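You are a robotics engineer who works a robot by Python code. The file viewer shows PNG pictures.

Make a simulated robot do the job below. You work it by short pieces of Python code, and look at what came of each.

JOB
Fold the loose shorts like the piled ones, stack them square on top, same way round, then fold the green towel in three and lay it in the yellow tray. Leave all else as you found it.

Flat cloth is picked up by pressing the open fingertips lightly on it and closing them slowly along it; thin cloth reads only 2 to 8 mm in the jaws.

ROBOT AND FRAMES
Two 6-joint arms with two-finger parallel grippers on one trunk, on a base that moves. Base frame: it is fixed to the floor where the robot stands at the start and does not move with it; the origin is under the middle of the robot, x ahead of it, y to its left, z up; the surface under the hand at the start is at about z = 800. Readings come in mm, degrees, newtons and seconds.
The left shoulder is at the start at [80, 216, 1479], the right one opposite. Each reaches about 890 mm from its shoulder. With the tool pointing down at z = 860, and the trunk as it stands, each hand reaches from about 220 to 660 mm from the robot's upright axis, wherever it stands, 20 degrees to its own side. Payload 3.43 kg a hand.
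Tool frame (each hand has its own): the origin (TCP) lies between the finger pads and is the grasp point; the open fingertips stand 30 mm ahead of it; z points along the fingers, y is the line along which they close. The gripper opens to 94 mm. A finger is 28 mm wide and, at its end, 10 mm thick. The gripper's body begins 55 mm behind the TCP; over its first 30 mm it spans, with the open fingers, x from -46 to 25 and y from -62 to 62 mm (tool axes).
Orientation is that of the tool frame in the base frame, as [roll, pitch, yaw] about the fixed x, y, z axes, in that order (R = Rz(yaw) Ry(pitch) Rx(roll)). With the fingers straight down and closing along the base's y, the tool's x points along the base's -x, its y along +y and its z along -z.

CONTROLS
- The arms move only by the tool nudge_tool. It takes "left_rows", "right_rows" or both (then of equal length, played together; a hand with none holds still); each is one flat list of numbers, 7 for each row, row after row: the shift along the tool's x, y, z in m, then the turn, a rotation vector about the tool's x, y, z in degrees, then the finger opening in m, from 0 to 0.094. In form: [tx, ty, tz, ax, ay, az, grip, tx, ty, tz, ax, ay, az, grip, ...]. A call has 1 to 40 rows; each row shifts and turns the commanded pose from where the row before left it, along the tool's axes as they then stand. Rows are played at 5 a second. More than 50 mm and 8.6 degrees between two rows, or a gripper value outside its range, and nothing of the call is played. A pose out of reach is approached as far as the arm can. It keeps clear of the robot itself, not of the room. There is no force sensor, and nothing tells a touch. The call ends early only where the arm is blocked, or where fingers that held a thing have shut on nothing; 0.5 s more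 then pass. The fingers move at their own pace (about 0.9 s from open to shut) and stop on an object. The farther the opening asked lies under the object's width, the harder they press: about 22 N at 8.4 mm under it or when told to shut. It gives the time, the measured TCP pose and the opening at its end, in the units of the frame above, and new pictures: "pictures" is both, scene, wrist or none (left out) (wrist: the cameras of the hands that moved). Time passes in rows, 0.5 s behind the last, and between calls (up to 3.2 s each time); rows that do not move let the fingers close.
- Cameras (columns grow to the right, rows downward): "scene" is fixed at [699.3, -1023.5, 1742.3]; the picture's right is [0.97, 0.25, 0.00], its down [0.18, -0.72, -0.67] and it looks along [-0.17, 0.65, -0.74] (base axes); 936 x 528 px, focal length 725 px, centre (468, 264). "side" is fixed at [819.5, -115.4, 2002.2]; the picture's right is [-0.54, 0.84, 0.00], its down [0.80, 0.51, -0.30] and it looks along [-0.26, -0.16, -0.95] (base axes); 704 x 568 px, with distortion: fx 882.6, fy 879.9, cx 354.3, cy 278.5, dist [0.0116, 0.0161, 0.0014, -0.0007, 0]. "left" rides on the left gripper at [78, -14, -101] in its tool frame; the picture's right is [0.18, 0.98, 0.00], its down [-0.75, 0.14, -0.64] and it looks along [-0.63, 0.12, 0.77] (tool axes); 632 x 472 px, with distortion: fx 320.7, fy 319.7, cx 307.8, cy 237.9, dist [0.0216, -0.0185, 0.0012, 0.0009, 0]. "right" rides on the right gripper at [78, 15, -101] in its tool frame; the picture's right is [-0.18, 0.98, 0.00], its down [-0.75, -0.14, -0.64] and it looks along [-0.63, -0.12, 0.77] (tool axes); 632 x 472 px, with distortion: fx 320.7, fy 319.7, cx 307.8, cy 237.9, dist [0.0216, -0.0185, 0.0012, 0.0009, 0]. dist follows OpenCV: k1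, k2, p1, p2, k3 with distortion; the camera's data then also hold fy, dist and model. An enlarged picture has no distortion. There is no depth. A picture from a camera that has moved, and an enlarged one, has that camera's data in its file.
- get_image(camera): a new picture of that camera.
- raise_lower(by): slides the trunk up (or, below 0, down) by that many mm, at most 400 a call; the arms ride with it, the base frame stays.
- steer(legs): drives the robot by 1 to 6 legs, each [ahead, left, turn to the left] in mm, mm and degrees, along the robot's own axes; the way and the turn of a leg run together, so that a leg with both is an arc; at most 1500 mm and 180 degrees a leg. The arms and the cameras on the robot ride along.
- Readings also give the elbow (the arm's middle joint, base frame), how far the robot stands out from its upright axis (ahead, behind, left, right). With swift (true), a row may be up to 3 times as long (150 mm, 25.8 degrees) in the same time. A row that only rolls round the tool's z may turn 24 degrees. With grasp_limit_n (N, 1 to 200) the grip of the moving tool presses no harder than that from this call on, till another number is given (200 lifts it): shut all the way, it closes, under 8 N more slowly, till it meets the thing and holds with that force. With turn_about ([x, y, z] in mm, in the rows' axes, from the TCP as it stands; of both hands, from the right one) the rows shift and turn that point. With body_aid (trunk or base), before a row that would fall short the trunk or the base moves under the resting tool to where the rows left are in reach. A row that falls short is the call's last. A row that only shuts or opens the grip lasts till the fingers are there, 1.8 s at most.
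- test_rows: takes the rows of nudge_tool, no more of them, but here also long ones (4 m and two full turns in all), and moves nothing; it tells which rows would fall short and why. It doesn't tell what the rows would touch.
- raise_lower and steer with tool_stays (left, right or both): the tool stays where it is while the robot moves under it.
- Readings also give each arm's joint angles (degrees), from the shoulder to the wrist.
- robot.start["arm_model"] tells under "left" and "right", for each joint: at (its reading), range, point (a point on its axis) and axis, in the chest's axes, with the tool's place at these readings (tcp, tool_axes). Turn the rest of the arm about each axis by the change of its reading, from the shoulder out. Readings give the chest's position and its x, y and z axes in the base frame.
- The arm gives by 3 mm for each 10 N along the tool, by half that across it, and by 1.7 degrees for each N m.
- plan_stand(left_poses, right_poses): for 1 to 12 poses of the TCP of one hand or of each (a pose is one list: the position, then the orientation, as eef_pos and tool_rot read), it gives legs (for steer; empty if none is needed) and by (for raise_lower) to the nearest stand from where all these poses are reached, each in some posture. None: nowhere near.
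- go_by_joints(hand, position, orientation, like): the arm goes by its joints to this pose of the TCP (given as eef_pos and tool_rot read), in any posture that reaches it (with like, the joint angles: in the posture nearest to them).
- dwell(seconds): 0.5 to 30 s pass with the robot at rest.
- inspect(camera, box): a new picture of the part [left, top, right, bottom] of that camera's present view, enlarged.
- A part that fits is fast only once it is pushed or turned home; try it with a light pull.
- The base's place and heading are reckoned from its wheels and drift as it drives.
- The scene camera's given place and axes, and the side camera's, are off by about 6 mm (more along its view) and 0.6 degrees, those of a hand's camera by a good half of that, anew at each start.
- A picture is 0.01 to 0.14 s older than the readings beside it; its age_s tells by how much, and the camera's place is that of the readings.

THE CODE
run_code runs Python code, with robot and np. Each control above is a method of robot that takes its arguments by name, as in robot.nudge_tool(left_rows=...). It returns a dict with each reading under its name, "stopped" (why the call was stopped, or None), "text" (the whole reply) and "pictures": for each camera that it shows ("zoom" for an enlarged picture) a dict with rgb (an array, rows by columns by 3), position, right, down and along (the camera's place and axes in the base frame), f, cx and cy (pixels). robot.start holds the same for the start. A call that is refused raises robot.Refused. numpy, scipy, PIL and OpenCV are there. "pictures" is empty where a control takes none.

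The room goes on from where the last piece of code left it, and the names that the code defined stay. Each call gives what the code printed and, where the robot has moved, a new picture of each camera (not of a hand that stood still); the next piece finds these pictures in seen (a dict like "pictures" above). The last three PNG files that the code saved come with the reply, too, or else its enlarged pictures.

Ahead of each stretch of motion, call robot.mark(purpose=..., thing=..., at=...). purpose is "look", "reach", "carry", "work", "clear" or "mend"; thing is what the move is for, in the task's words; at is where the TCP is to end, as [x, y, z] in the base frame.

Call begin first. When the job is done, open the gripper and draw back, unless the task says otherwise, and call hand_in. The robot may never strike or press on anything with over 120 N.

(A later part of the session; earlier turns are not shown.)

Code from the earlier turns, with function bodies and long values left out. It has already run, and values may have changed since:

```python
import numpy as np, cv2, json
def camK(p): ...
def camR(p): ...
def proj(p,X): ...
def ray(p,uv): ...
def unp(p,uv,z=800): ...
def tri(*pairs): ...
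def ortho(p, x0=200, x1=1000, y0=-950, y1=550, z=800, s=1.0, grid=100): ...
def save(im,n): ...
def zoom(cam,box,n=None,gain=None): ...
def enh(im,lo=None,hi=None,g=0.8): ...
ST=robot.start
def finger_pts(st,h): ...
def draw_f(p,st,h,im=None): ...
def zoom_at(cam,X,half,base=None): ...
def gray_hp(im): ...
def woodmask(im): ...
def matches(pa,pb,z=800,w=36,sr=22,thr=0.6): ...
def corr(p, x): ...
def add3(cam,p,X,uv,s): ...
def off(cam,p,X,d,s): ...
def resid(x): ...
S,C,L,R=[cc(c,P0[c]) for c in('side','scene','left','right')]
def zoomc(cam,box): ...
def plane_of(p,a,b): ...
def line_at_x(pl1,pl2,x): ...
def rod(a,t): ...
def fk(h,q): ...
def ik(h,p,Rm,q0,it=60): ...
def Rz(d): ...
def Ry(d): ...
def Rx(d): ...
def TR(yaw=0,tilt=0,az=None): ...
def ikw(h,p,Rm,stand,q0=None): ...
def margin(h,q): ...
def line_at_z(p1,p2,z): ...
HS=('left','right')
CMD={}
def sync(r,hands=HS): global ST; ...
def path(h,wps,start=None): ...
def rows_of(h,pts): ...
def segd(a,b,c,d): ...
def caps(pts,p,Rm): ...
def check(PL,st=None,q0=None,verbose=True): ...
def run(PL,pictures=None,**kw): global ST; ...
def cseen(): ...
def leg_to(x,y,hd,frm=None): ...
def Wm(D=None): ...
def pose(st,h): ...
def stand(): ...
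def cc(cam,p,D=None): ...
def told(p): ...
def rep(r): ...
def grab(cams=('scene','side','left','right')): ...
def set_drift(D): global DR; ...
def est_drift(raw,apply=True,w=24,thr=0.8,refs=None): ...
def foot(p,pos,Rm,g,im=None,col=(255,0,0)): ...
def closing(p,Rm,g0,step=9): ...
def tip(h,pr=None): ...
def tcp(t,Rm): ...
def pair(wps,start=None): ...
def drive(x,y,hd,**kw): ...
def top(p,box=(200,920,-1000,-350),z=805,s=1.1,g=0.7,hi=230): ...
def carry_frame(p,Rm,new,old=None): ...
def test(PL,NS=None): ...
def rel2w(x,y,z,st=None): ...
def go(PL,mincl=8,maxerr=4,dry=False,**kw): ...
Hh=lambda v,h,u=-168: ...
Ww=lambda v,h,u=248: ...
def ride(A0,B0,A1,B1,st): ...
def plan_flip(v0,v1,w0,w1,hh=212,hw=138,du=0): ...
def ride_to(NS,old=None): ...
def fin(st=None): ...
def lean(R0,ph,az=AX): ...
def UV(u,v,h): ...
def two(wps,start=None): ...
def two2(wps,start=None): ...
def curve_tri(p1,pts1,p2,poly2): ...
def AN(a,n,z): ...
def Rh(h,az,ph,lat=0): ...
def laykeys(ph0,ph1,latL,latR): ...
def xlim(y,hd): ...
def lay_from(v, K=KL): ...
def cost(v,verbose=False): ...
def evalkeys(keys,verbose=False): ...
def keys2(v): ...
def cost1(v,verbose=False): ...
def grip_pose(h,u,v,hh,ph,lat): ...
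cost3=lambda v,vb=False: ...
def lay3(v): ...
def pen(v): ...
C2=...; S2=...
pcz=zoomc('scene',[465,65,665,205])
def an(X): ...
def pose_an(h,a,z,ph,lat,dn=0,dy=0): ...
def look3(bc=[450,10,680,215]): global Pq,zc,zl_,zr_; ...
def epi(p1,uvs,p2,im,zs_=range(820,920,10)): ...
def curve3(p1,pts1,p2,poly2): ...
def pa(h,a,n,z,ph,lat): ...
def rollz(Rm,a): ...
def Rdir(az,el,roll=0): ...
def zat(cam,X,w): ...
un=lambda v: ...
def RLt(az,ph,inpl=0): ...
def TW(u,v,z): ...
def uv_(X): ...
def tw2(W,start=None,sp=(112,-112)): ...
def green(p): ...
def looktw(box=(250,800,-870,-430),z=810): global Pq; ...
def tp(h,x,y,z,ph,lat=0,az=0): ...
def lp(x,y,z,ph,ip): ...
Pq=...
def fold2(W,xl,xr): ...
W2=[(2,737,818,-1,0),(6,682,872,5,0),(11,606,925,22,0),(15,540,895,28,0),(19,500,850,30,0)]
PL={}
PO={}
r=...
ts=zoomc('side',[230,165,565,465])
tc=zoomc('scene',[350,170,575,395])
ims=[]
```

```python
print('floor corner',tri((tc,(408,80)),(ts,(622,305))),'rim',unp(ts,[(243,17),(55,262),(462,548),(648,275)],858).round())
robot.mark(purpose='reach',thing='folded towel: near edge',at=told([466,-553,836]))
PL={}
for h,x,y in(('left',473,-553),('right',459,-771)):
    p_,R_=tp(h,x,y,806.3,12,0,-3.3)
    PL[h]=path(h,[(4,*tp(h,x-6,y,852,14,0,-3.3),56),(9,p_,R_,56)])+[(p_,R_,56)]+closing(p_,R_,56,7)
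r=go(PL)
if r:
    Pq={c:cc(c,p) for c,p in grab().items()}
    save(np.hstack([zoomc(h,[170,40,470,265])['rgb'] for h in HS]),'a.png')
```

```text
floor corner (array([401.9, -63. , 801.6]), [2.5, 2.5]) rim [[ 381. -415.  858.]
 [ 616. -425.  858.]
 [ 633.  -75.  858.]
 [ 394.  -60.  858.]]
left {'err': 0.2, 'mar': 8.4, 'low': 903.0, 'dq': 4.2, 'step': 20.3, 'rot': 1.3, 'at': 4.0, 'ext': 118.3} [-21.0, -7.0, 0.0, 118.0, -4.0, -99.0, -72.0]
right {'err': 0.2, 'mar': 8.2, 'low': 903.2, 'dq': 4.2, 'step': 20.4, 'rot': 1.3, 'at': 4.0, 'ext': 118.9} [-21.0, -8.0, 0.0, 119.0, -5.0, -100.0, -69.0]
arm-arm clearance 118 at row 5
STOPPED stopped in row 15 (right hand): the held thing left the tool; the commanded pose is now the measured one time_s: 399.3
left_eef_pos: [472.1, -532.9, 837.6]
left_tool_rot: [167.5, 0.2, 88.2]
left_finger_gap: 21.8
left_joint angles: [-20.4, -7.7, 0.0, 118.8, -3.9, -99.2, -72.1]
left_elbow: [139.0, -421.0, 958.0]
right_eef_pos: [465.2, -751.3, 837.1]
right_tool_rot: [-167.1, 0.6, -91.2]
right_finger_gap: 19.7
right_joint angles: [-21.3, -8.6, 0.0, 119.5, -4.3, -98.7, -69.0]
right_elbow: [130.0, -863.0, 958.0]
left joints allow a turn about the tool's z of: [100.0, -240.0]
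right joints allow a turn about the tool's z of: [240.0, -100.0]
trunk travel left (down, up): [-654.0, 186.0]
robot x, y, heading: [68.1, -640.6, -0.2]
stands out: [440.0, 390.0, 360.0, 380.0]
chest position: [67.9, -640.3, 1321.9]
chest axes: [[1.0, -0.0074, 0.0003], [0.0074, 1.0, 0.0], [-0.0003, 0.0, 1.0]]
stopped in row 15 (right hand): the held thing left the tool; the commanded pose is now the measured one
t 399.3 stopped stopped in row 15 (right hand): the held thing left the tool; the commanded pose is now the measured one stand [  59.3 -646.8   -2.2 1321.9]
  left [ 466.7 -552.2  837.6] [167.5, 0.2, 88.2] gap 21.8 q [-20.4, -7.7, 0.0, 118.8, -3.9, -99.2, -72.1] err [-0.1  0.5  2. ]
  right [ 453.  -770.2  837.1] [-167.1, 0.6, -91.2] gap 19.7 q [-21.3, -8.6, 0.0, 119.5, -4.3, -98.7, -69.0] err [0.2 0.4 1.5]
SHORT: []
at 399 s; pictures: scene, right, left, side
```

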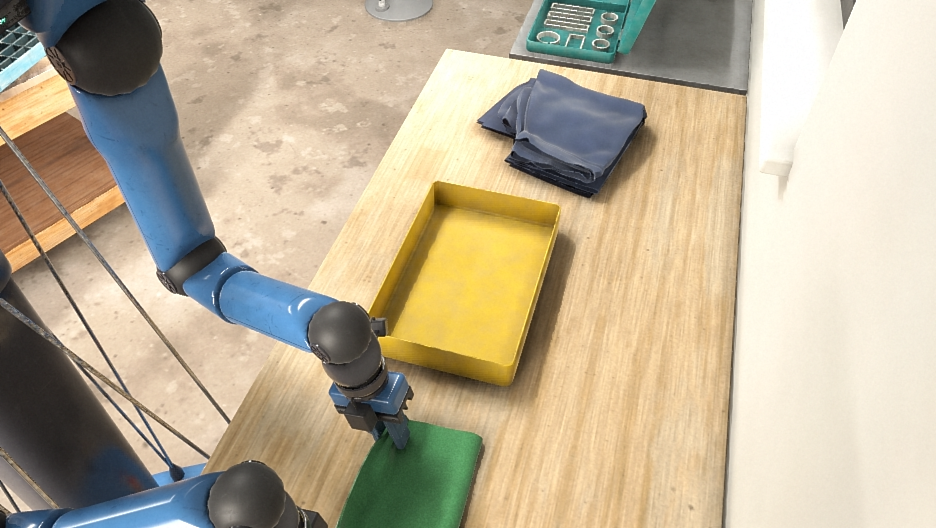

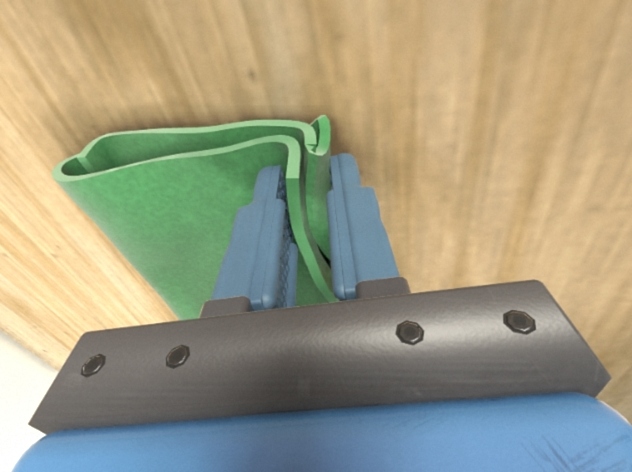

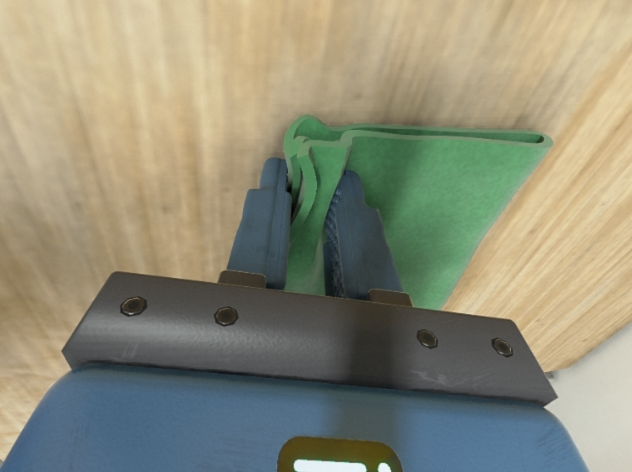

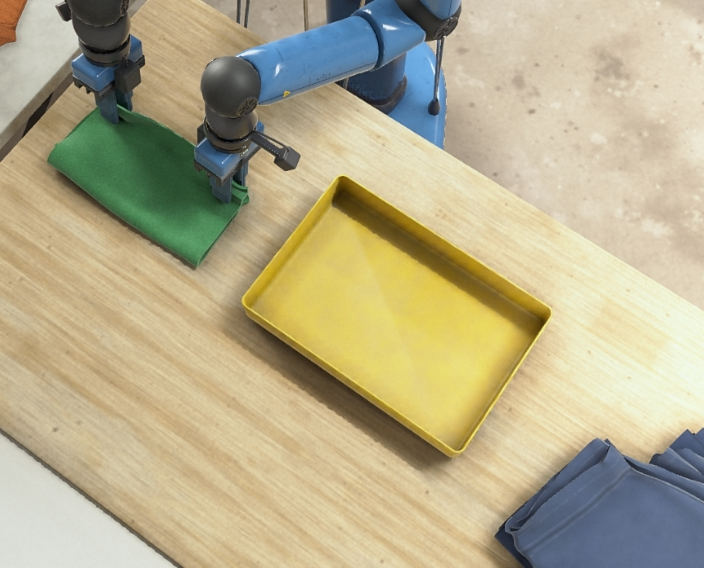

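```python
PL={h:[(CMD[h][0]-[0,0,1.0],CMD[h][1],g) for g in(13,0,0,0)] for h in HS}
r=go(PL)
Pq={c:cc(c,p) for c,p in grab().items()}
save(np.hstack([zoomc(h,[190,70,450,265])['rgb'] for h in HS]),'a.png')
```

```text
left {'err': 0.0, 'mar': 16.0, 'low': 903.0, 'dq': 0.0, 'step': 0.0, 'rot': 0.0, 'at': 0.0, 'ext': 118.6} [-20.0, -8.0, 0.0, 119.0, -4.0, -99.0, -72.0]
right {'err': 0.0, 'mar': 16.5, 'low': 903.3, 'dq': 0.0, 'step': 0.0, 'rot': 0.0, 'at': 0.0, 'ext': 119.3} [-21.0, -9.0, 0.0, 119.0, -4.0, -98.0, -69.0]
arm-arm clearance 120 at row 0
t 400.8 stopped None stand [  58.8 -646.7   -2.2 1322. ]
  left [ 467.2 -552.7  837.6] [167.3, 0.3, 88.2] gap 13.9 q [-20.4, -7.7, 0.0, 118.7, -3.9, -99.0, -72.0] err [ 0.5 -0.5  1. ]
  right [ 453.4 -769.7  838. ] [-166.9, 0.4, -91.1] gap 10.5 q [-21.5, -8.5, 0.0, 119.5, -4.6, -98.7, -69.0] err [0.4 0.6 1.9]
at 401 s; pictures: scene, right, left, side, a.png
```

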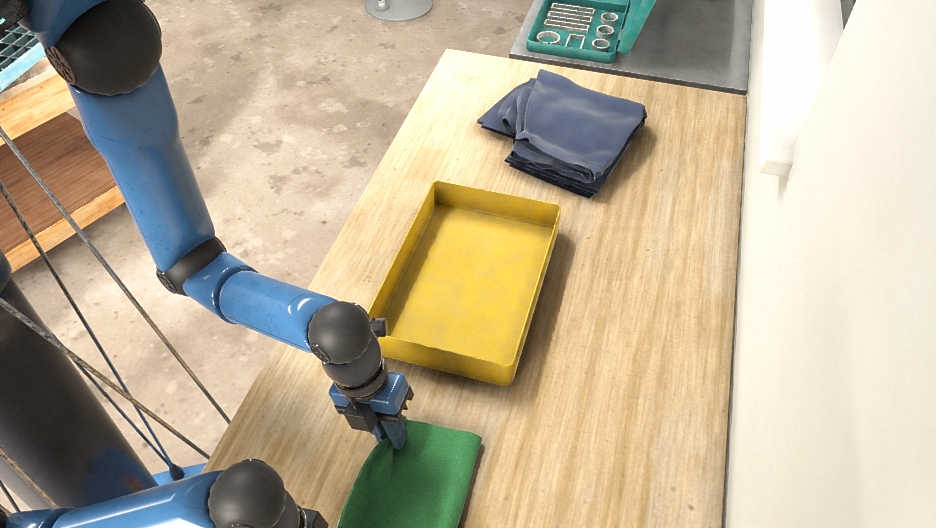

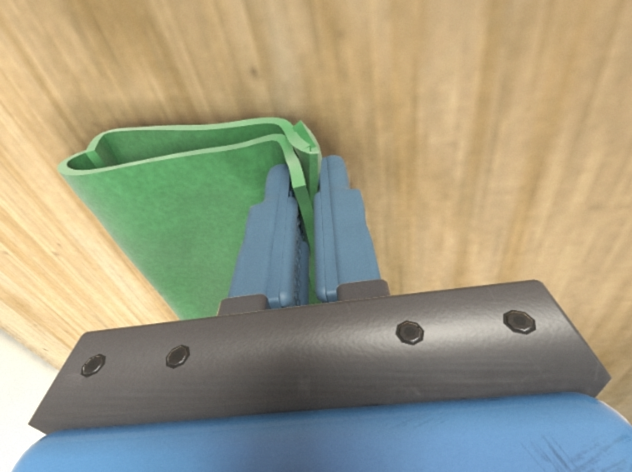

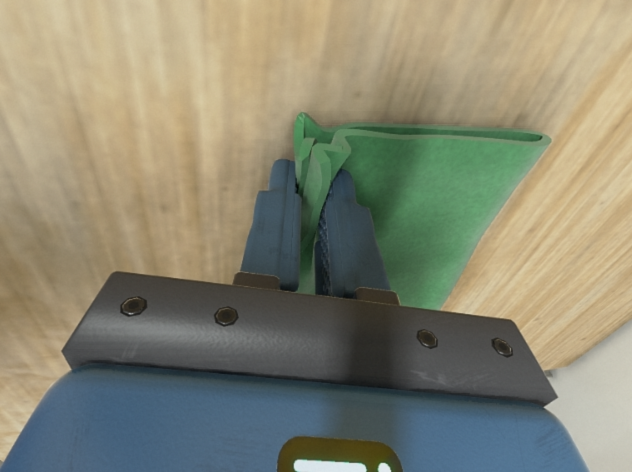

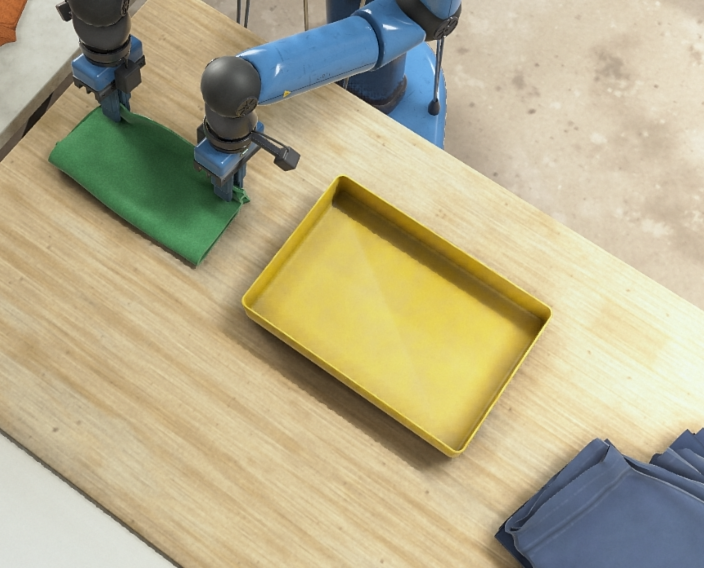

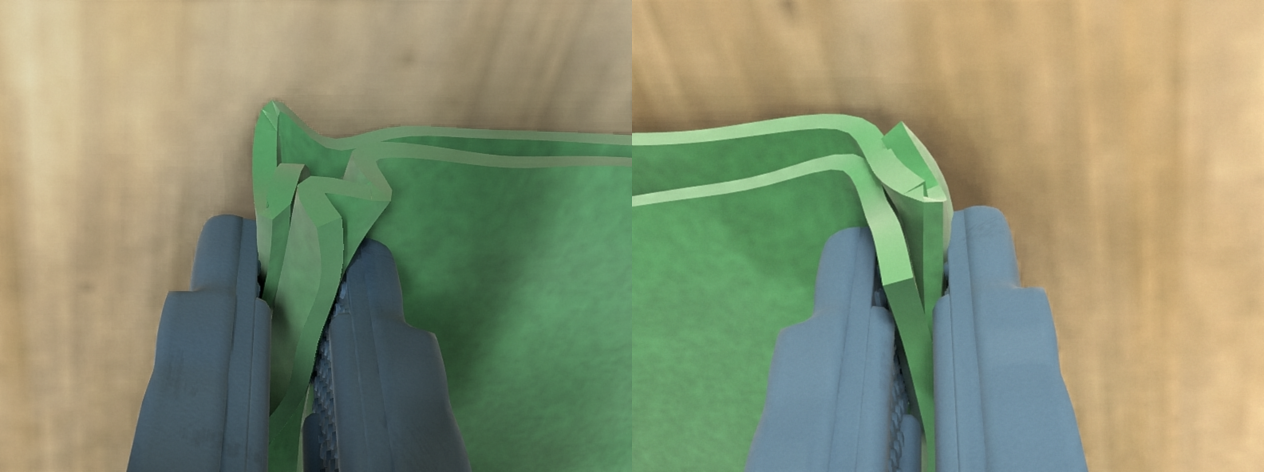

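```python
robot.mark(purpose='carry',thing='folded towel into the yellow tray',at=told([462,-130,850]))
PL={h:path(h,[(3,*tp(h,x+14,y,832,16,0,-3),0),(7,*tp(h,x+62,y,885,28,0,-2.5),0)]) for h,x,y in(('left',473,-553),('right',463,-771))}
r=go(PL)
if r:
    r=robot.raise_lower(by=135);sync(r);rep(r)
    Pq={c:cc(c,p) for c,p in grab().items()}
    zc=zoomc('scene',[330,240,560,528]);save(zc['rgb'],'a.png')
```

```text
left {'err': 0.2, 'mar': 15.3, 'low': 902.9, 'dq': 1.7, 'step': 22.0, 'rot': 4.0, 'at': 2.0, 'ext': 119.1} [-20.0, -4.0, 0.0, 126.0, -9.0, -95.0, -73.0]
right {'err': 0.2, 'mar': 15.1, 'low': 902.9, 'dq': 1.8, 'step': 21.9, 'rot': 4.0, 'at': 2.0, 'ext': 119.6} [-21.0, -4.0, 0.0, 126.0, -10.0, -95.0, -72.0]
arm-arm clearance 118 at row 3
t 402.7 stopped None stand [  60.2 -646.9   -2.2 1322. ]
  left [ 522.2 -552.2  910.1] [152.0, -0.1, 89.2] gap 12.9 q [-20.0, -4.3, 0.0, 125.7, -9.2, -94.7, -73.3] err [ 1.3  0.2 -1.4]
  right [ 511.4 -770.6  909.7] [-152.4, 0.1, -90.6] gap 8.2 q [-21.4, -4.1, 0.0, 125.5, -9.8, -95.3, -71.6] err [ 0.4 -0.2 -1.8]
t 404.9 stopped None stand [  59.9 -646.8   -2.2 1456.7]
  left [ 521.9 -552.4 1044.2] [152.1, -0.1, 89.2] gap 12.9 q [-20.1, -4.3, 0.0, 125.6, -9.2, -94.6, -73.2] err [0. 0. 0.]
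  right [ 511.2 -770.2 1044.6] [-152.4, 0.0, -90.6] gap 8.2 q [-21.4, -4.0, 0.0, 125.5, -9.9, -95.4, -71.5] err [0. 0. 0.]
at 406 s; pictures: scene, right, left, side, a.png
```

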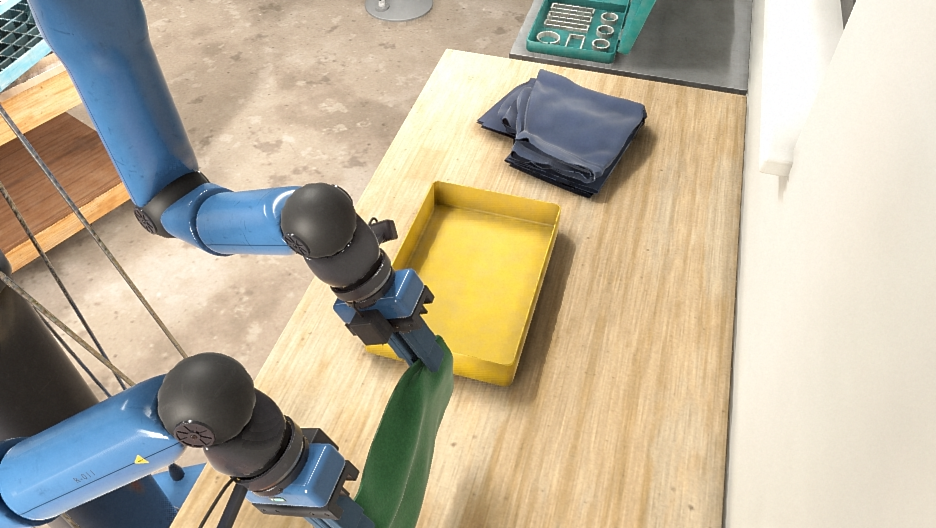

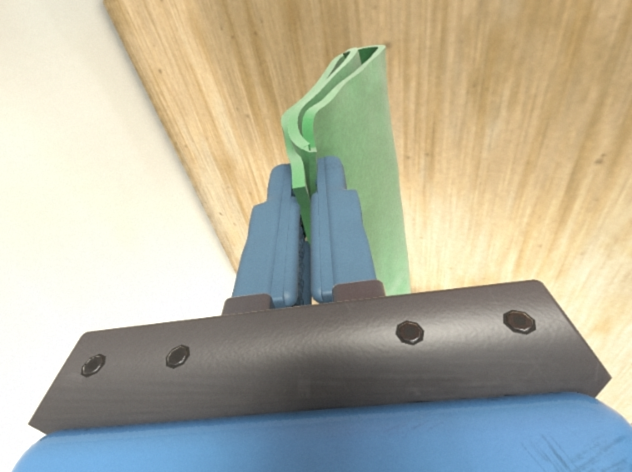

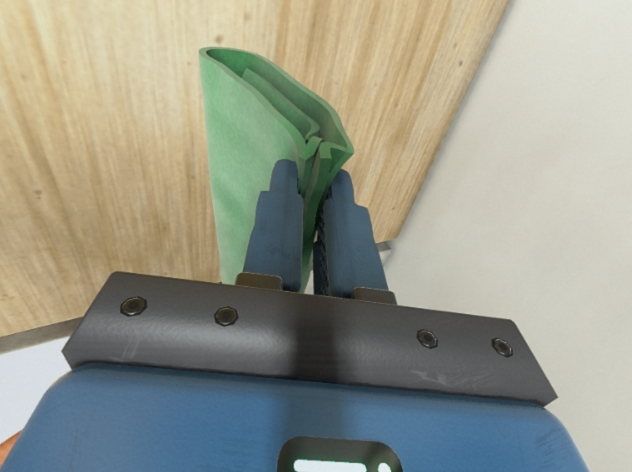

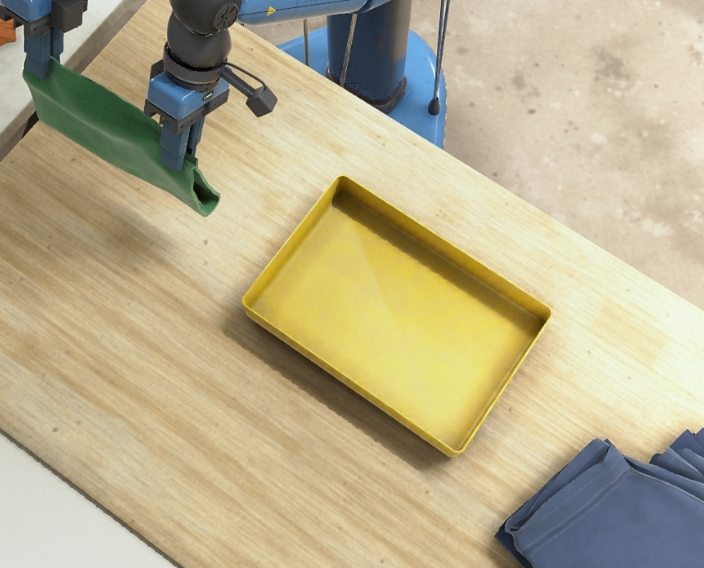

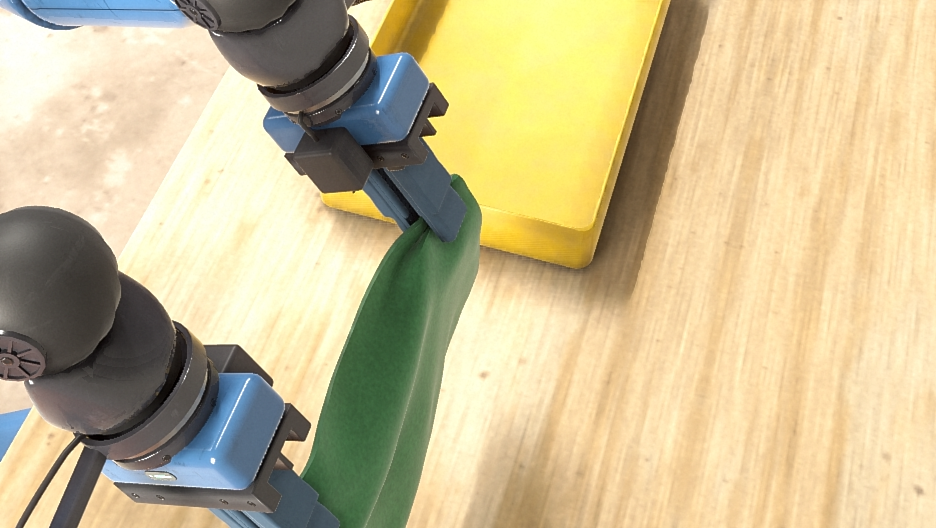

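```python
Xb,e=tri((Pq['left'],(205,49)),(Pq['side'],(208,214)));print('bottom',Xb,e,tip('left'))
if Xb[2]>872:
    s=stand();r=drive(s[0]+17,s[1]+421,-2.4)
    raw=grab();est_drift(raw,apply=False,w=16,refs=(S2,C2))
```

```text
bottom [ 531.4 -536.1  854.4] [3.2, 3.2] [ 535.96035731 -552.99273623 1017.68707148]
at 406 s; pictures: none, as the robot has not moved
```

```python
Pq={c:cc(c,p) for c,p in grab().items()}
zs=zoomc('side',[150,130,260,230]);zl_=zoomc('left',[170,20,390,200]);zr_=zoomc('right',[250,20,450,200])
save(zs['rgb'],'a.png');save(np.hstack([zl_['rgb'],zr_['rgb']]),'b.png')
```

```text
at 408 s; pictures: a.png, b.png
```

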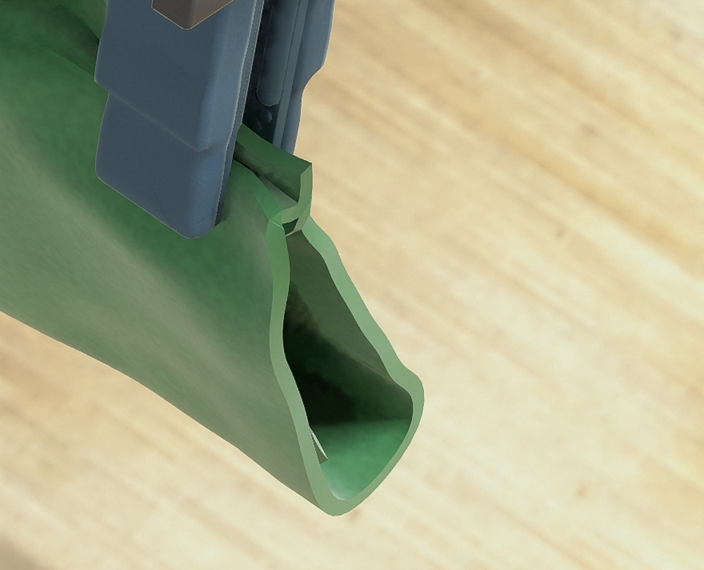

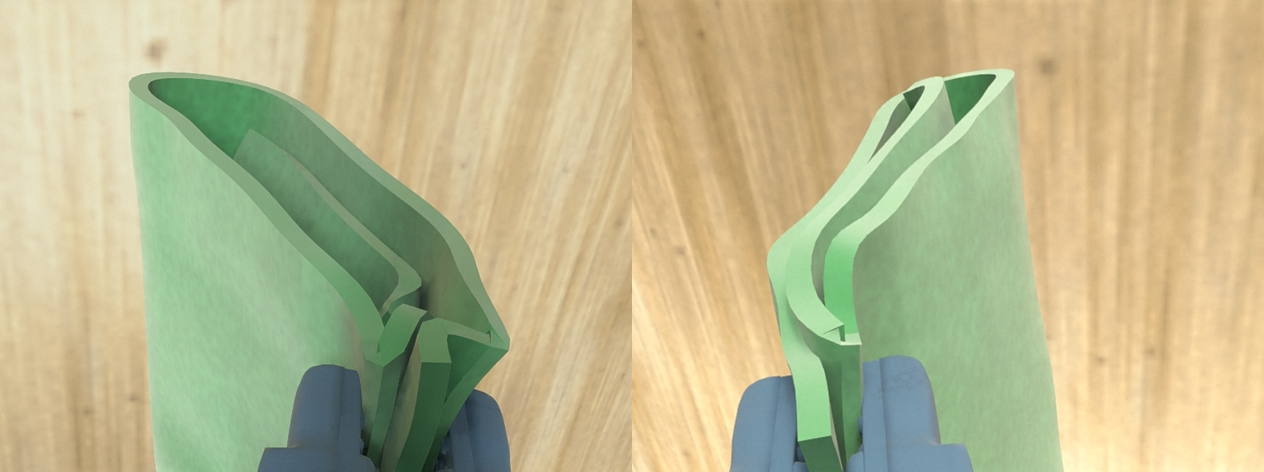

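```python
curve3(zs,[(345,280),(385,355),(418,388),(410,435),(375,485),(338,508),(305,440),(280,360)],zl_,[(340,285),(250,205),(180,130),(140,90),(150,76),(190,73),(250,84),(310,118),(370,170),(440,222),(475,280)])
```

```text
(345, 280) (array([ 525.6, -527.9,  974.3]), [0.0, 0.0])
(385, 355) (array([ 524.2, -525.8,  932.5]), [0.1, 0.1])
(418, 388) (array([ 521.2, -522. ,  911.7]), [0.0, 0.0])
(410, 435) (array([ 527.7, -523.2,  894.6]), [0.4, 0.4])
(375, 485) (array([ 534.3, -534.7,  860.9]), [0.0, 0.0])
(338, 508) (array([ 542.2, -541.8,  852.8]), [0.0, 0.0])
(305, 440) (array([ 542.7, -542.8,  896.3]), [0.1, 0.1])
(280, 360) (array([ 553.3, -522.9,  988.9]), [0.1, 0.1])
at 408 s; pictures: none, as the robot has not moved
```

```python
r=robot.raise_lower(by=35);sync(r)
s=stand();r=drive(s[0]+17,s[1]+421,-2.4)
raw=grab();est_drift(raw,apply=False,w=16,refs=(S2,C2))
```

```text
t 412.4 stopped None stand [  75.2 -229.3   -2.3 1492. ]
  left [ 537.2 -135.  1080.4] [152.0, -0.2, 89.1] gap 12.9 q [-20.1, -4.4, 0.0, 125.7, -9.2, -94.7, -73.2] err [0. 0. 0.]
  right [ 526.3 -353.  1079.7] [-152.4, 0.1, -90.8] gap 8.2 q [-21.4, -4.1, 0.0, 125.5, -9.8, -95.3, -71.6] err [0. 0. 0.]
matches 121 centre [ 787. -326.] shift [ 4.72 -0.95 -0.28] median resid 0.5 {'right': array([ 4.7, -0.5]), 'left': array([ 4.6, -3.4])}
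at 413 s; pictures: scene, right, left, side
```

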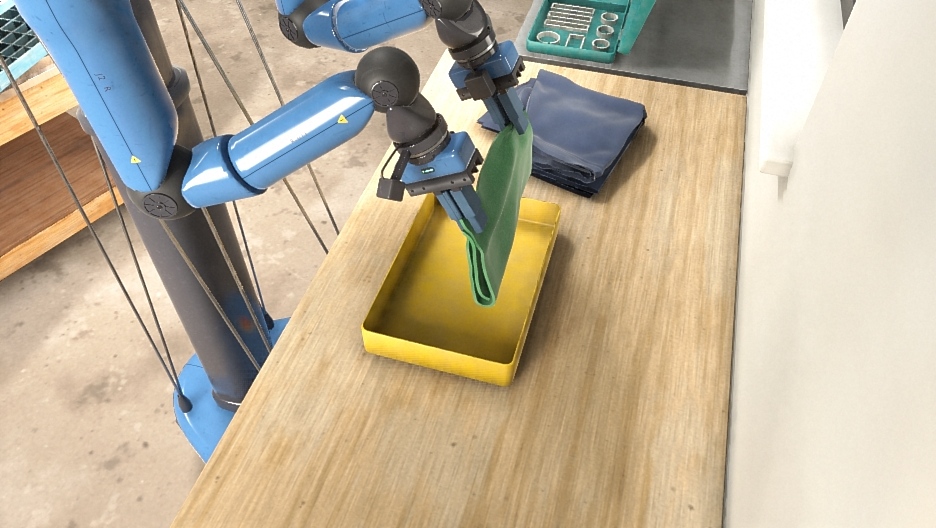

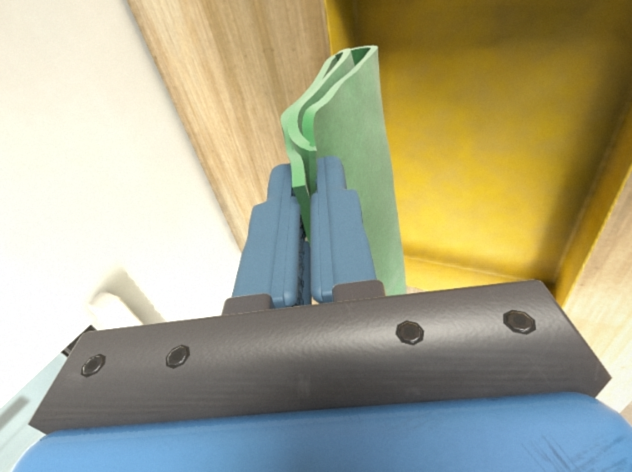

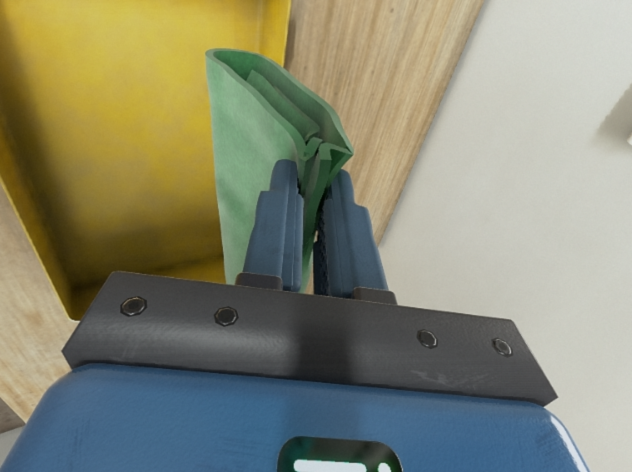

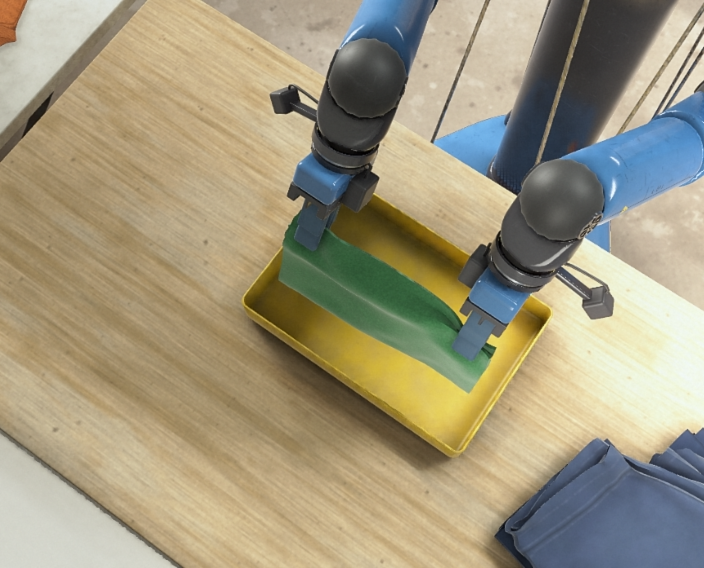

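```python
est_drift(raw,apply=True,w=16,refs=(S2,C2));sync(ST)
Pq={c:cc(c,p) for c,p in grab().items()}
zc=zoomc('scene',[440,200,560,320]);zr_=zoomc('right',[250,20,450,200])
save(np.hstack([cv2.resize(zr_['rgb'],(707,528)),zc['rgb']]),'a.png')
print(tip('left'),tip('right'))
print(tri((Pq['scene'],(486,306)),(Pq['right'],(368,46))),tri((Pq['scene'],(486,306)),(Pq['side'],(279,280))),tri((Pq['left'],(225,49)),(Pq['side'],(472,391))))
```

```text
matches 121 centre [ 787. -326.] shift [ 4.72 -0.95 -0.28] median resid 0.5 {'right': array([ 4.7, -0.5]), 'left': array([ 4.6, -3.4])}
DR [17.9  -1.85 -2.08]
[ 556.89211468 -135.34417428 1053.91173359] [ 544.7784881  -353.36691827 1053.11393312]
(array([ 562.7, -378.4,  922.5]), [3.3, 3.3]) (array([ 571.1, -381.7,  928.9]), [5.3, 5.3]) (array([ 561.9, -103. ,  911.4]), [4.4, 4.4])
at 417 s; pictures: a.png
```

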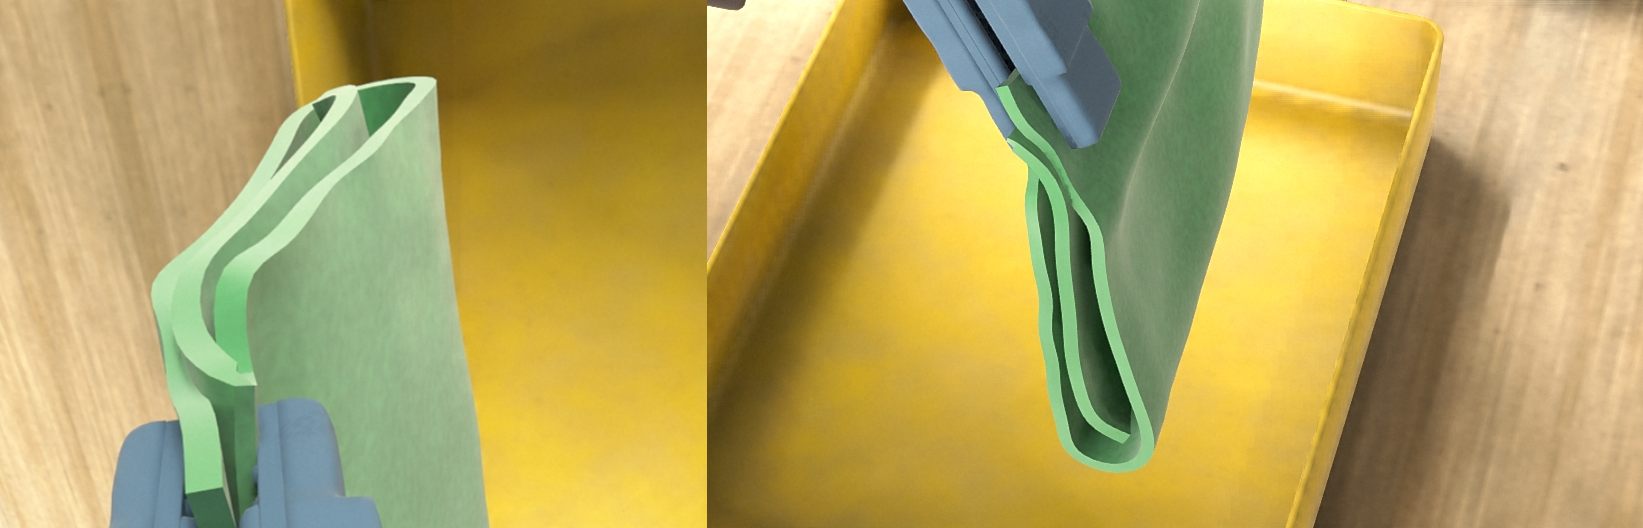

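```python
YL,YR=-135.5,-353.5
def tray2(W,start=None):
    return {h:path(h,[(r_,*tp(h,x+d,y+(560-x)*0.042,z,ph,0,-2.5),g) for r_,x,z,ph,g in W],start and start[h]) for h,d,y in(('left',5.5,YL),('right',-5.5,YR))}
PL=tray2([(5,578,975,28,0),(7,579,942,28,0),(10,543,922,29,0),(14,500,880,28,0),(18,465,826,24,0)])
r=go(PL)
if r:
    Pq={c:cc(c,p) for c,p in grab().items()}
    zc=zoomc('scene',[350,170,575,395]);save(zc['rgb'],'a.png')
```

```text
left {'err': 0.2, 'mar': 21.4, 'low': 1072.9, 'dq': 4.0, 'step': 21.9, 'rot': 1.3, 'at': 7.0, 'ext': 96.7} [-26.0, -17.0, 0.0, 97.0, -12.0, -58.0, -59.0]
right {'err': 0.2, 'mar': 20.9, 'low': 1072.9, 'dq': 4.0, 'step': 21.8, 'rot': 1.3, 'at': 7.0, 'ext': 96.4} [-28.0, -17.0, 0.0, 96.0, -13.0, -59.0, -58.0]
arm-arm clearance 118 at row 0
t 424.8 stopped None stand [  80.4 -223.5   -2.6 1492. ]
  left [ 457.8 -128.7  852.3] [155.8, 0.4, 89.8] gap 12.9 q [-26.3, -17.3, 0.0, 96.5, -12.2, -57.8, -58.8] err [-0.5  2.3 -1.1]
  right [ 447.2 -346.8  853.4] [-155.9, -0.2, -90.3] gap 8.2 q [-27.7, -16.9, 0.0, 96.5, -12.9, -58.7, -57.9] err [-0.2  2.2 -0. ]
at 425 s; pictures: scene, right, left, side, a.png
```

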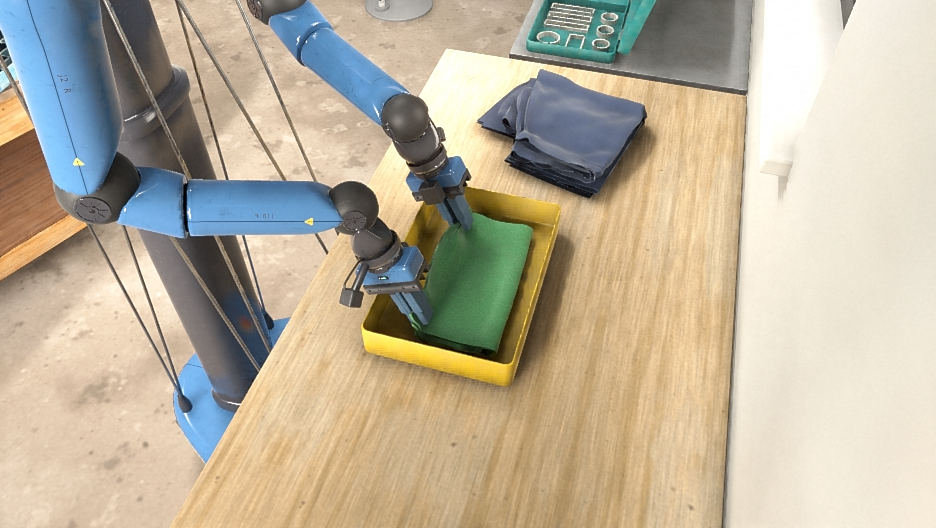

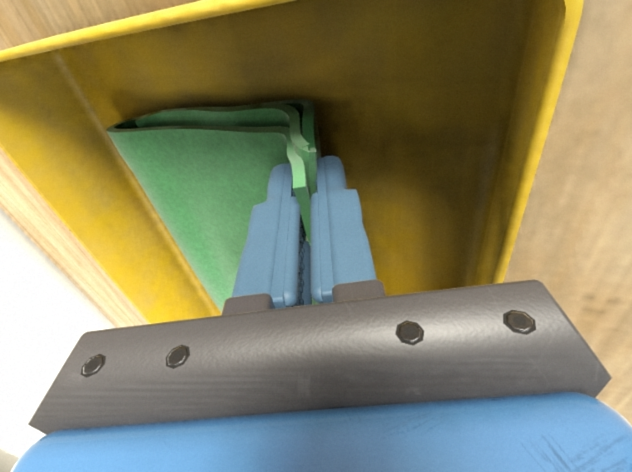

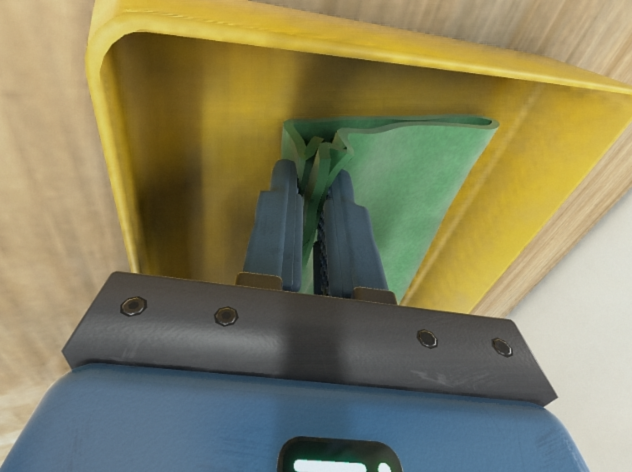

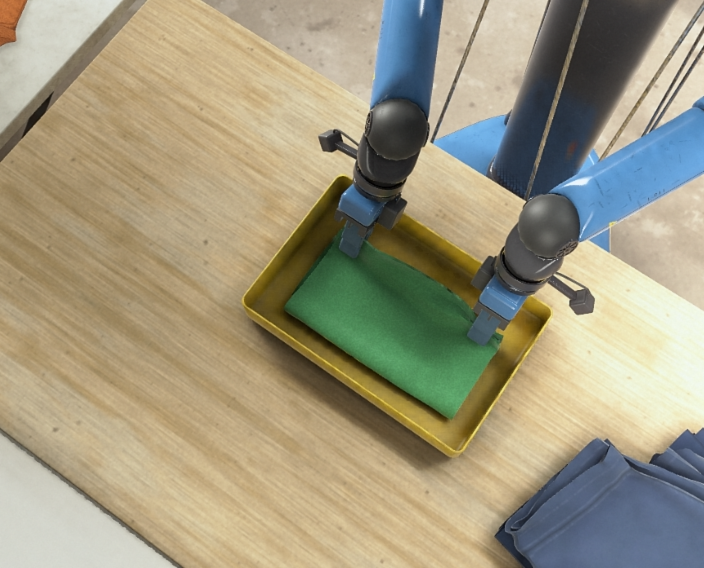

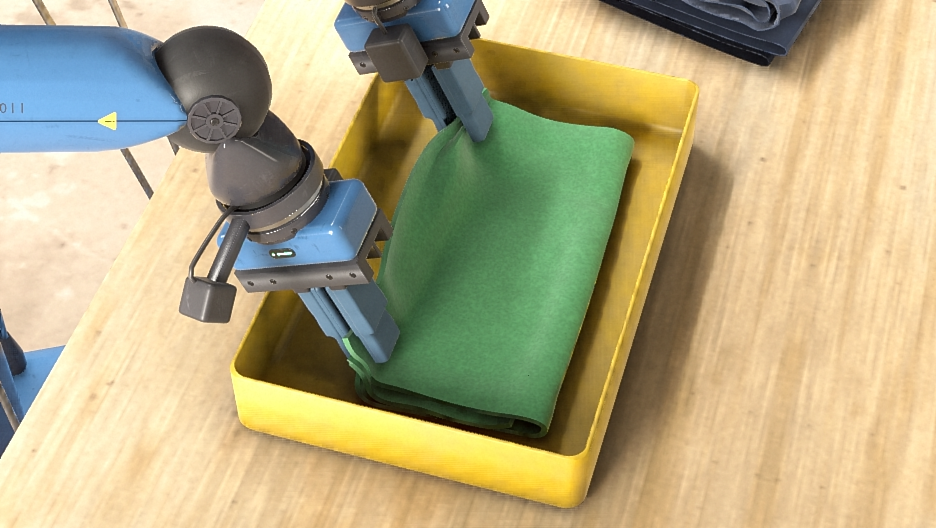

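```python
robot.mark(purpose='clear',thing='folded towel',at=told([450,-130,990]))
PL=tray2([(1,465,826,24,18),(4,453,826,9,38),(6,444,828,5,36),(10,446,885,5,36),(14,440,950,14,46)])
r=go(PL)
if r:
    Pq={c:cc(c,p) for c,p in grab().items()}
    zc=zoomc('scene',[350,170,575,395]);save(zc['rgb'],'a.png')
    zs=zoomc('side',[230,165,565,465]);save(zs['rgb'],'b.png')
```

```text
left {'err': 0.1, 'mar': 22.6, 'low': 1073.9, 'dq': 7.5, 'step': 21.4, 'rot': 6.6, 'at': 13.0, 'ext': 94.6} [-25.0, -17.0, 0.0, 121.0, -6.0, -92.0, -65.0]
right {'err': 0.1, 'mar': 22.6, 'low': 1074.1, 'dq': 7.5, 'step': 21.4, 'rot': 6.6, 'at': 13.0, 'ext': 94.7} [-26.0, -17.0, 0.0, 121.0, -6.0, -92.0, -65.0]
arm-arm clearance 118 at row 12
t 433.3 stopped None stand [  80.1 -223.5   -2.6 1492. ]
  left [ 437.7 -127.7  978.5] [165.7, 0.1, 89.7] gap 46.9 q [-25.0, -17.2, 0.0, 121.4, -5.9, -91.3, -65.6] err [-0.5  2.5 -0.6]
  right [ 427.2 -345.4  979.5] [-166.1, -0.3, -90.2] gap 46.2 q [-26.4, -16.6, 0.0, 121.2, -6.4, -92.2, -64.9] err [-0.1  2.7  0.4]
at 433 s; pictures: scene, right, left, side, a.png, b.png
```

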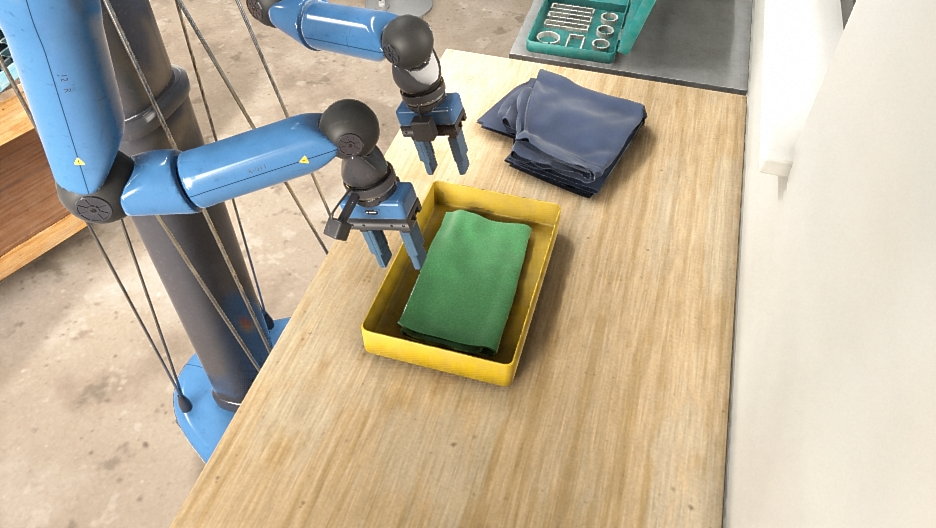

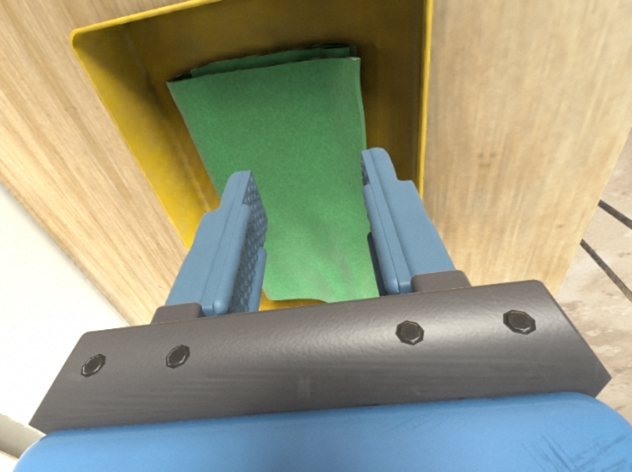

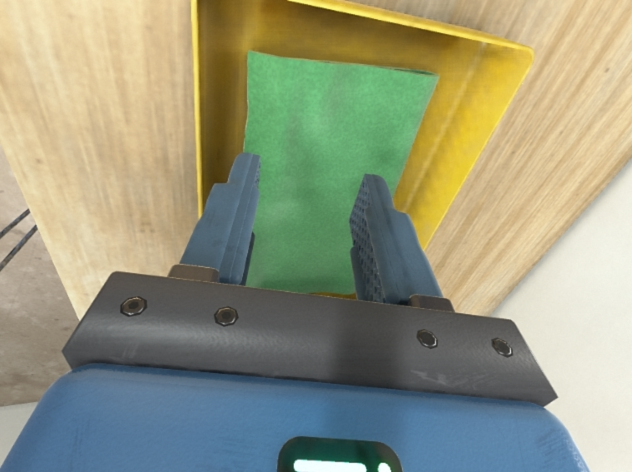

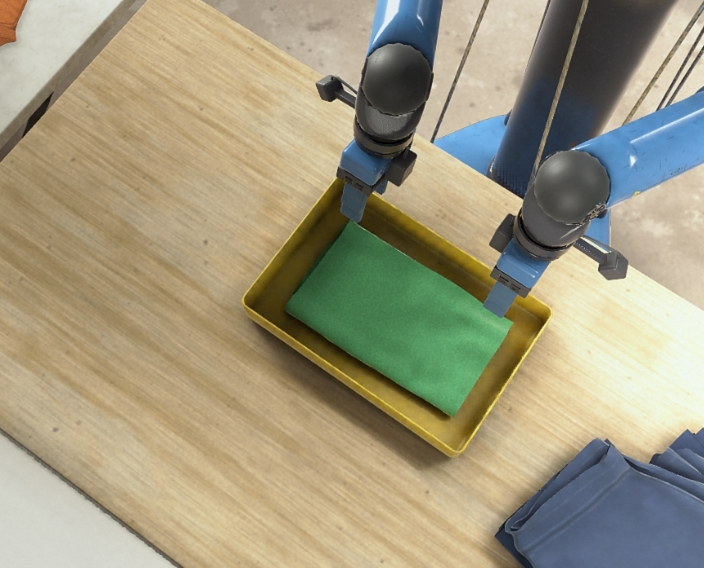

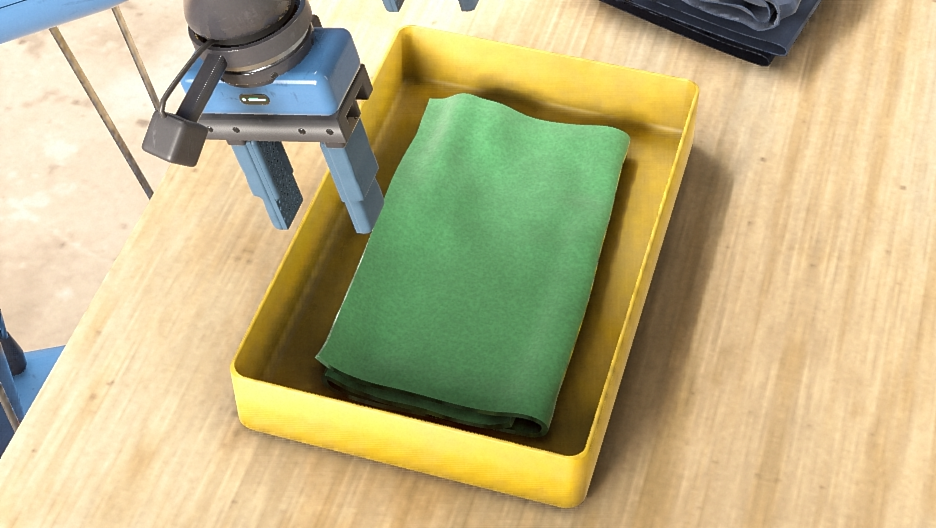

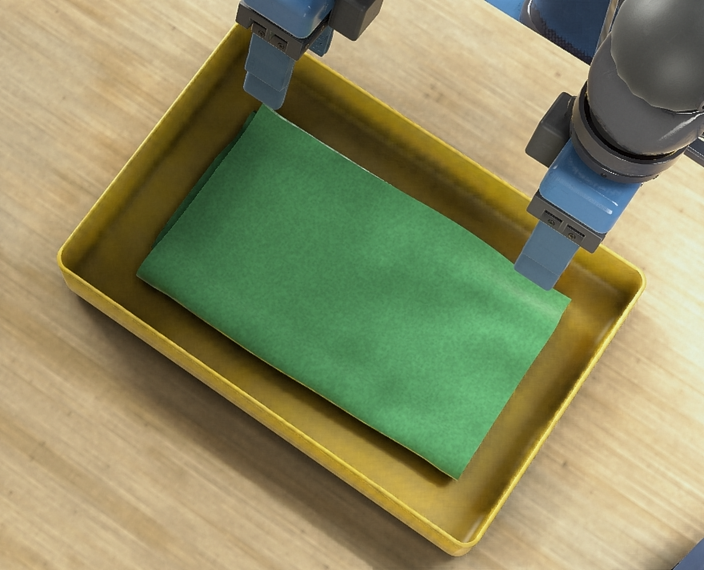

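```python
s=stand();robot.mark(purpose='clear',thing='folded towel and tray',at=told(CMD['left'][0]-[170,-7,0]))
r=drive(s[0]-170,s[1]+7,s[2])
Pq={c:cc(c,p) for c,p in grab().items()}
zc=zoomc('scene',[465,65,665,205])
bl=cv2.addWeighted(enh(zc['rgb'],0,190,.75),0.5,enh(pcz['rgb'],0,190,.75),0.5,0)
save(np.vstack([enh(zc['rgb'],0,190,.75),bl]),'a.png')
save(np.hstack([cv2.addWeighted(Pq['side']['rgb'],0.5,S['rgb'],0.5,0),cv2.resize(cv2.addWeighted(Pq['scene']['rgb'],0.5,C['rgb'],0.5,0),(1007,568))]),'b.png')
print('towel',unp(Pq['side'],[(350,221),(284,306),(453,417),(513,321)],818).round())
print('top pair',an(unp(zc,[(375,18),(765,148),(578,425),(283,279)],855)))
```

```text
t 435.0 stopped None stand [ -82.4 -216.5   -2.6 1492. ]
  left [ 273.1 -120.9  976.9] [166.0, 0.1, 89.8] gap 46.9 q [-25.0, -17.1, 0.0, 121.4, -5.9, -91.3, -65.5] err [0. 0. 0.]
  right [ 262.5 -338.3  978.1] [-166.1, -0.2, -90.2] gap 46.2 q [-26.3, -16.7, 0.0, 121.3, -6.3, -91.9, -64.9] err [0. 0. 0.]
towel [[ 421. -373.  818.]
 [ 579. -382.  818.]
 [ 586. -101.  818.]
 [ 425.  -99.  818.]]
top pair (array([478., 471., 208., 238.]), array([-404., -644., -647., -469.]), array([855., 855., 855., 855.]))
at 435 s; pictures: scene, right, left, side, a.png, b.png
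```

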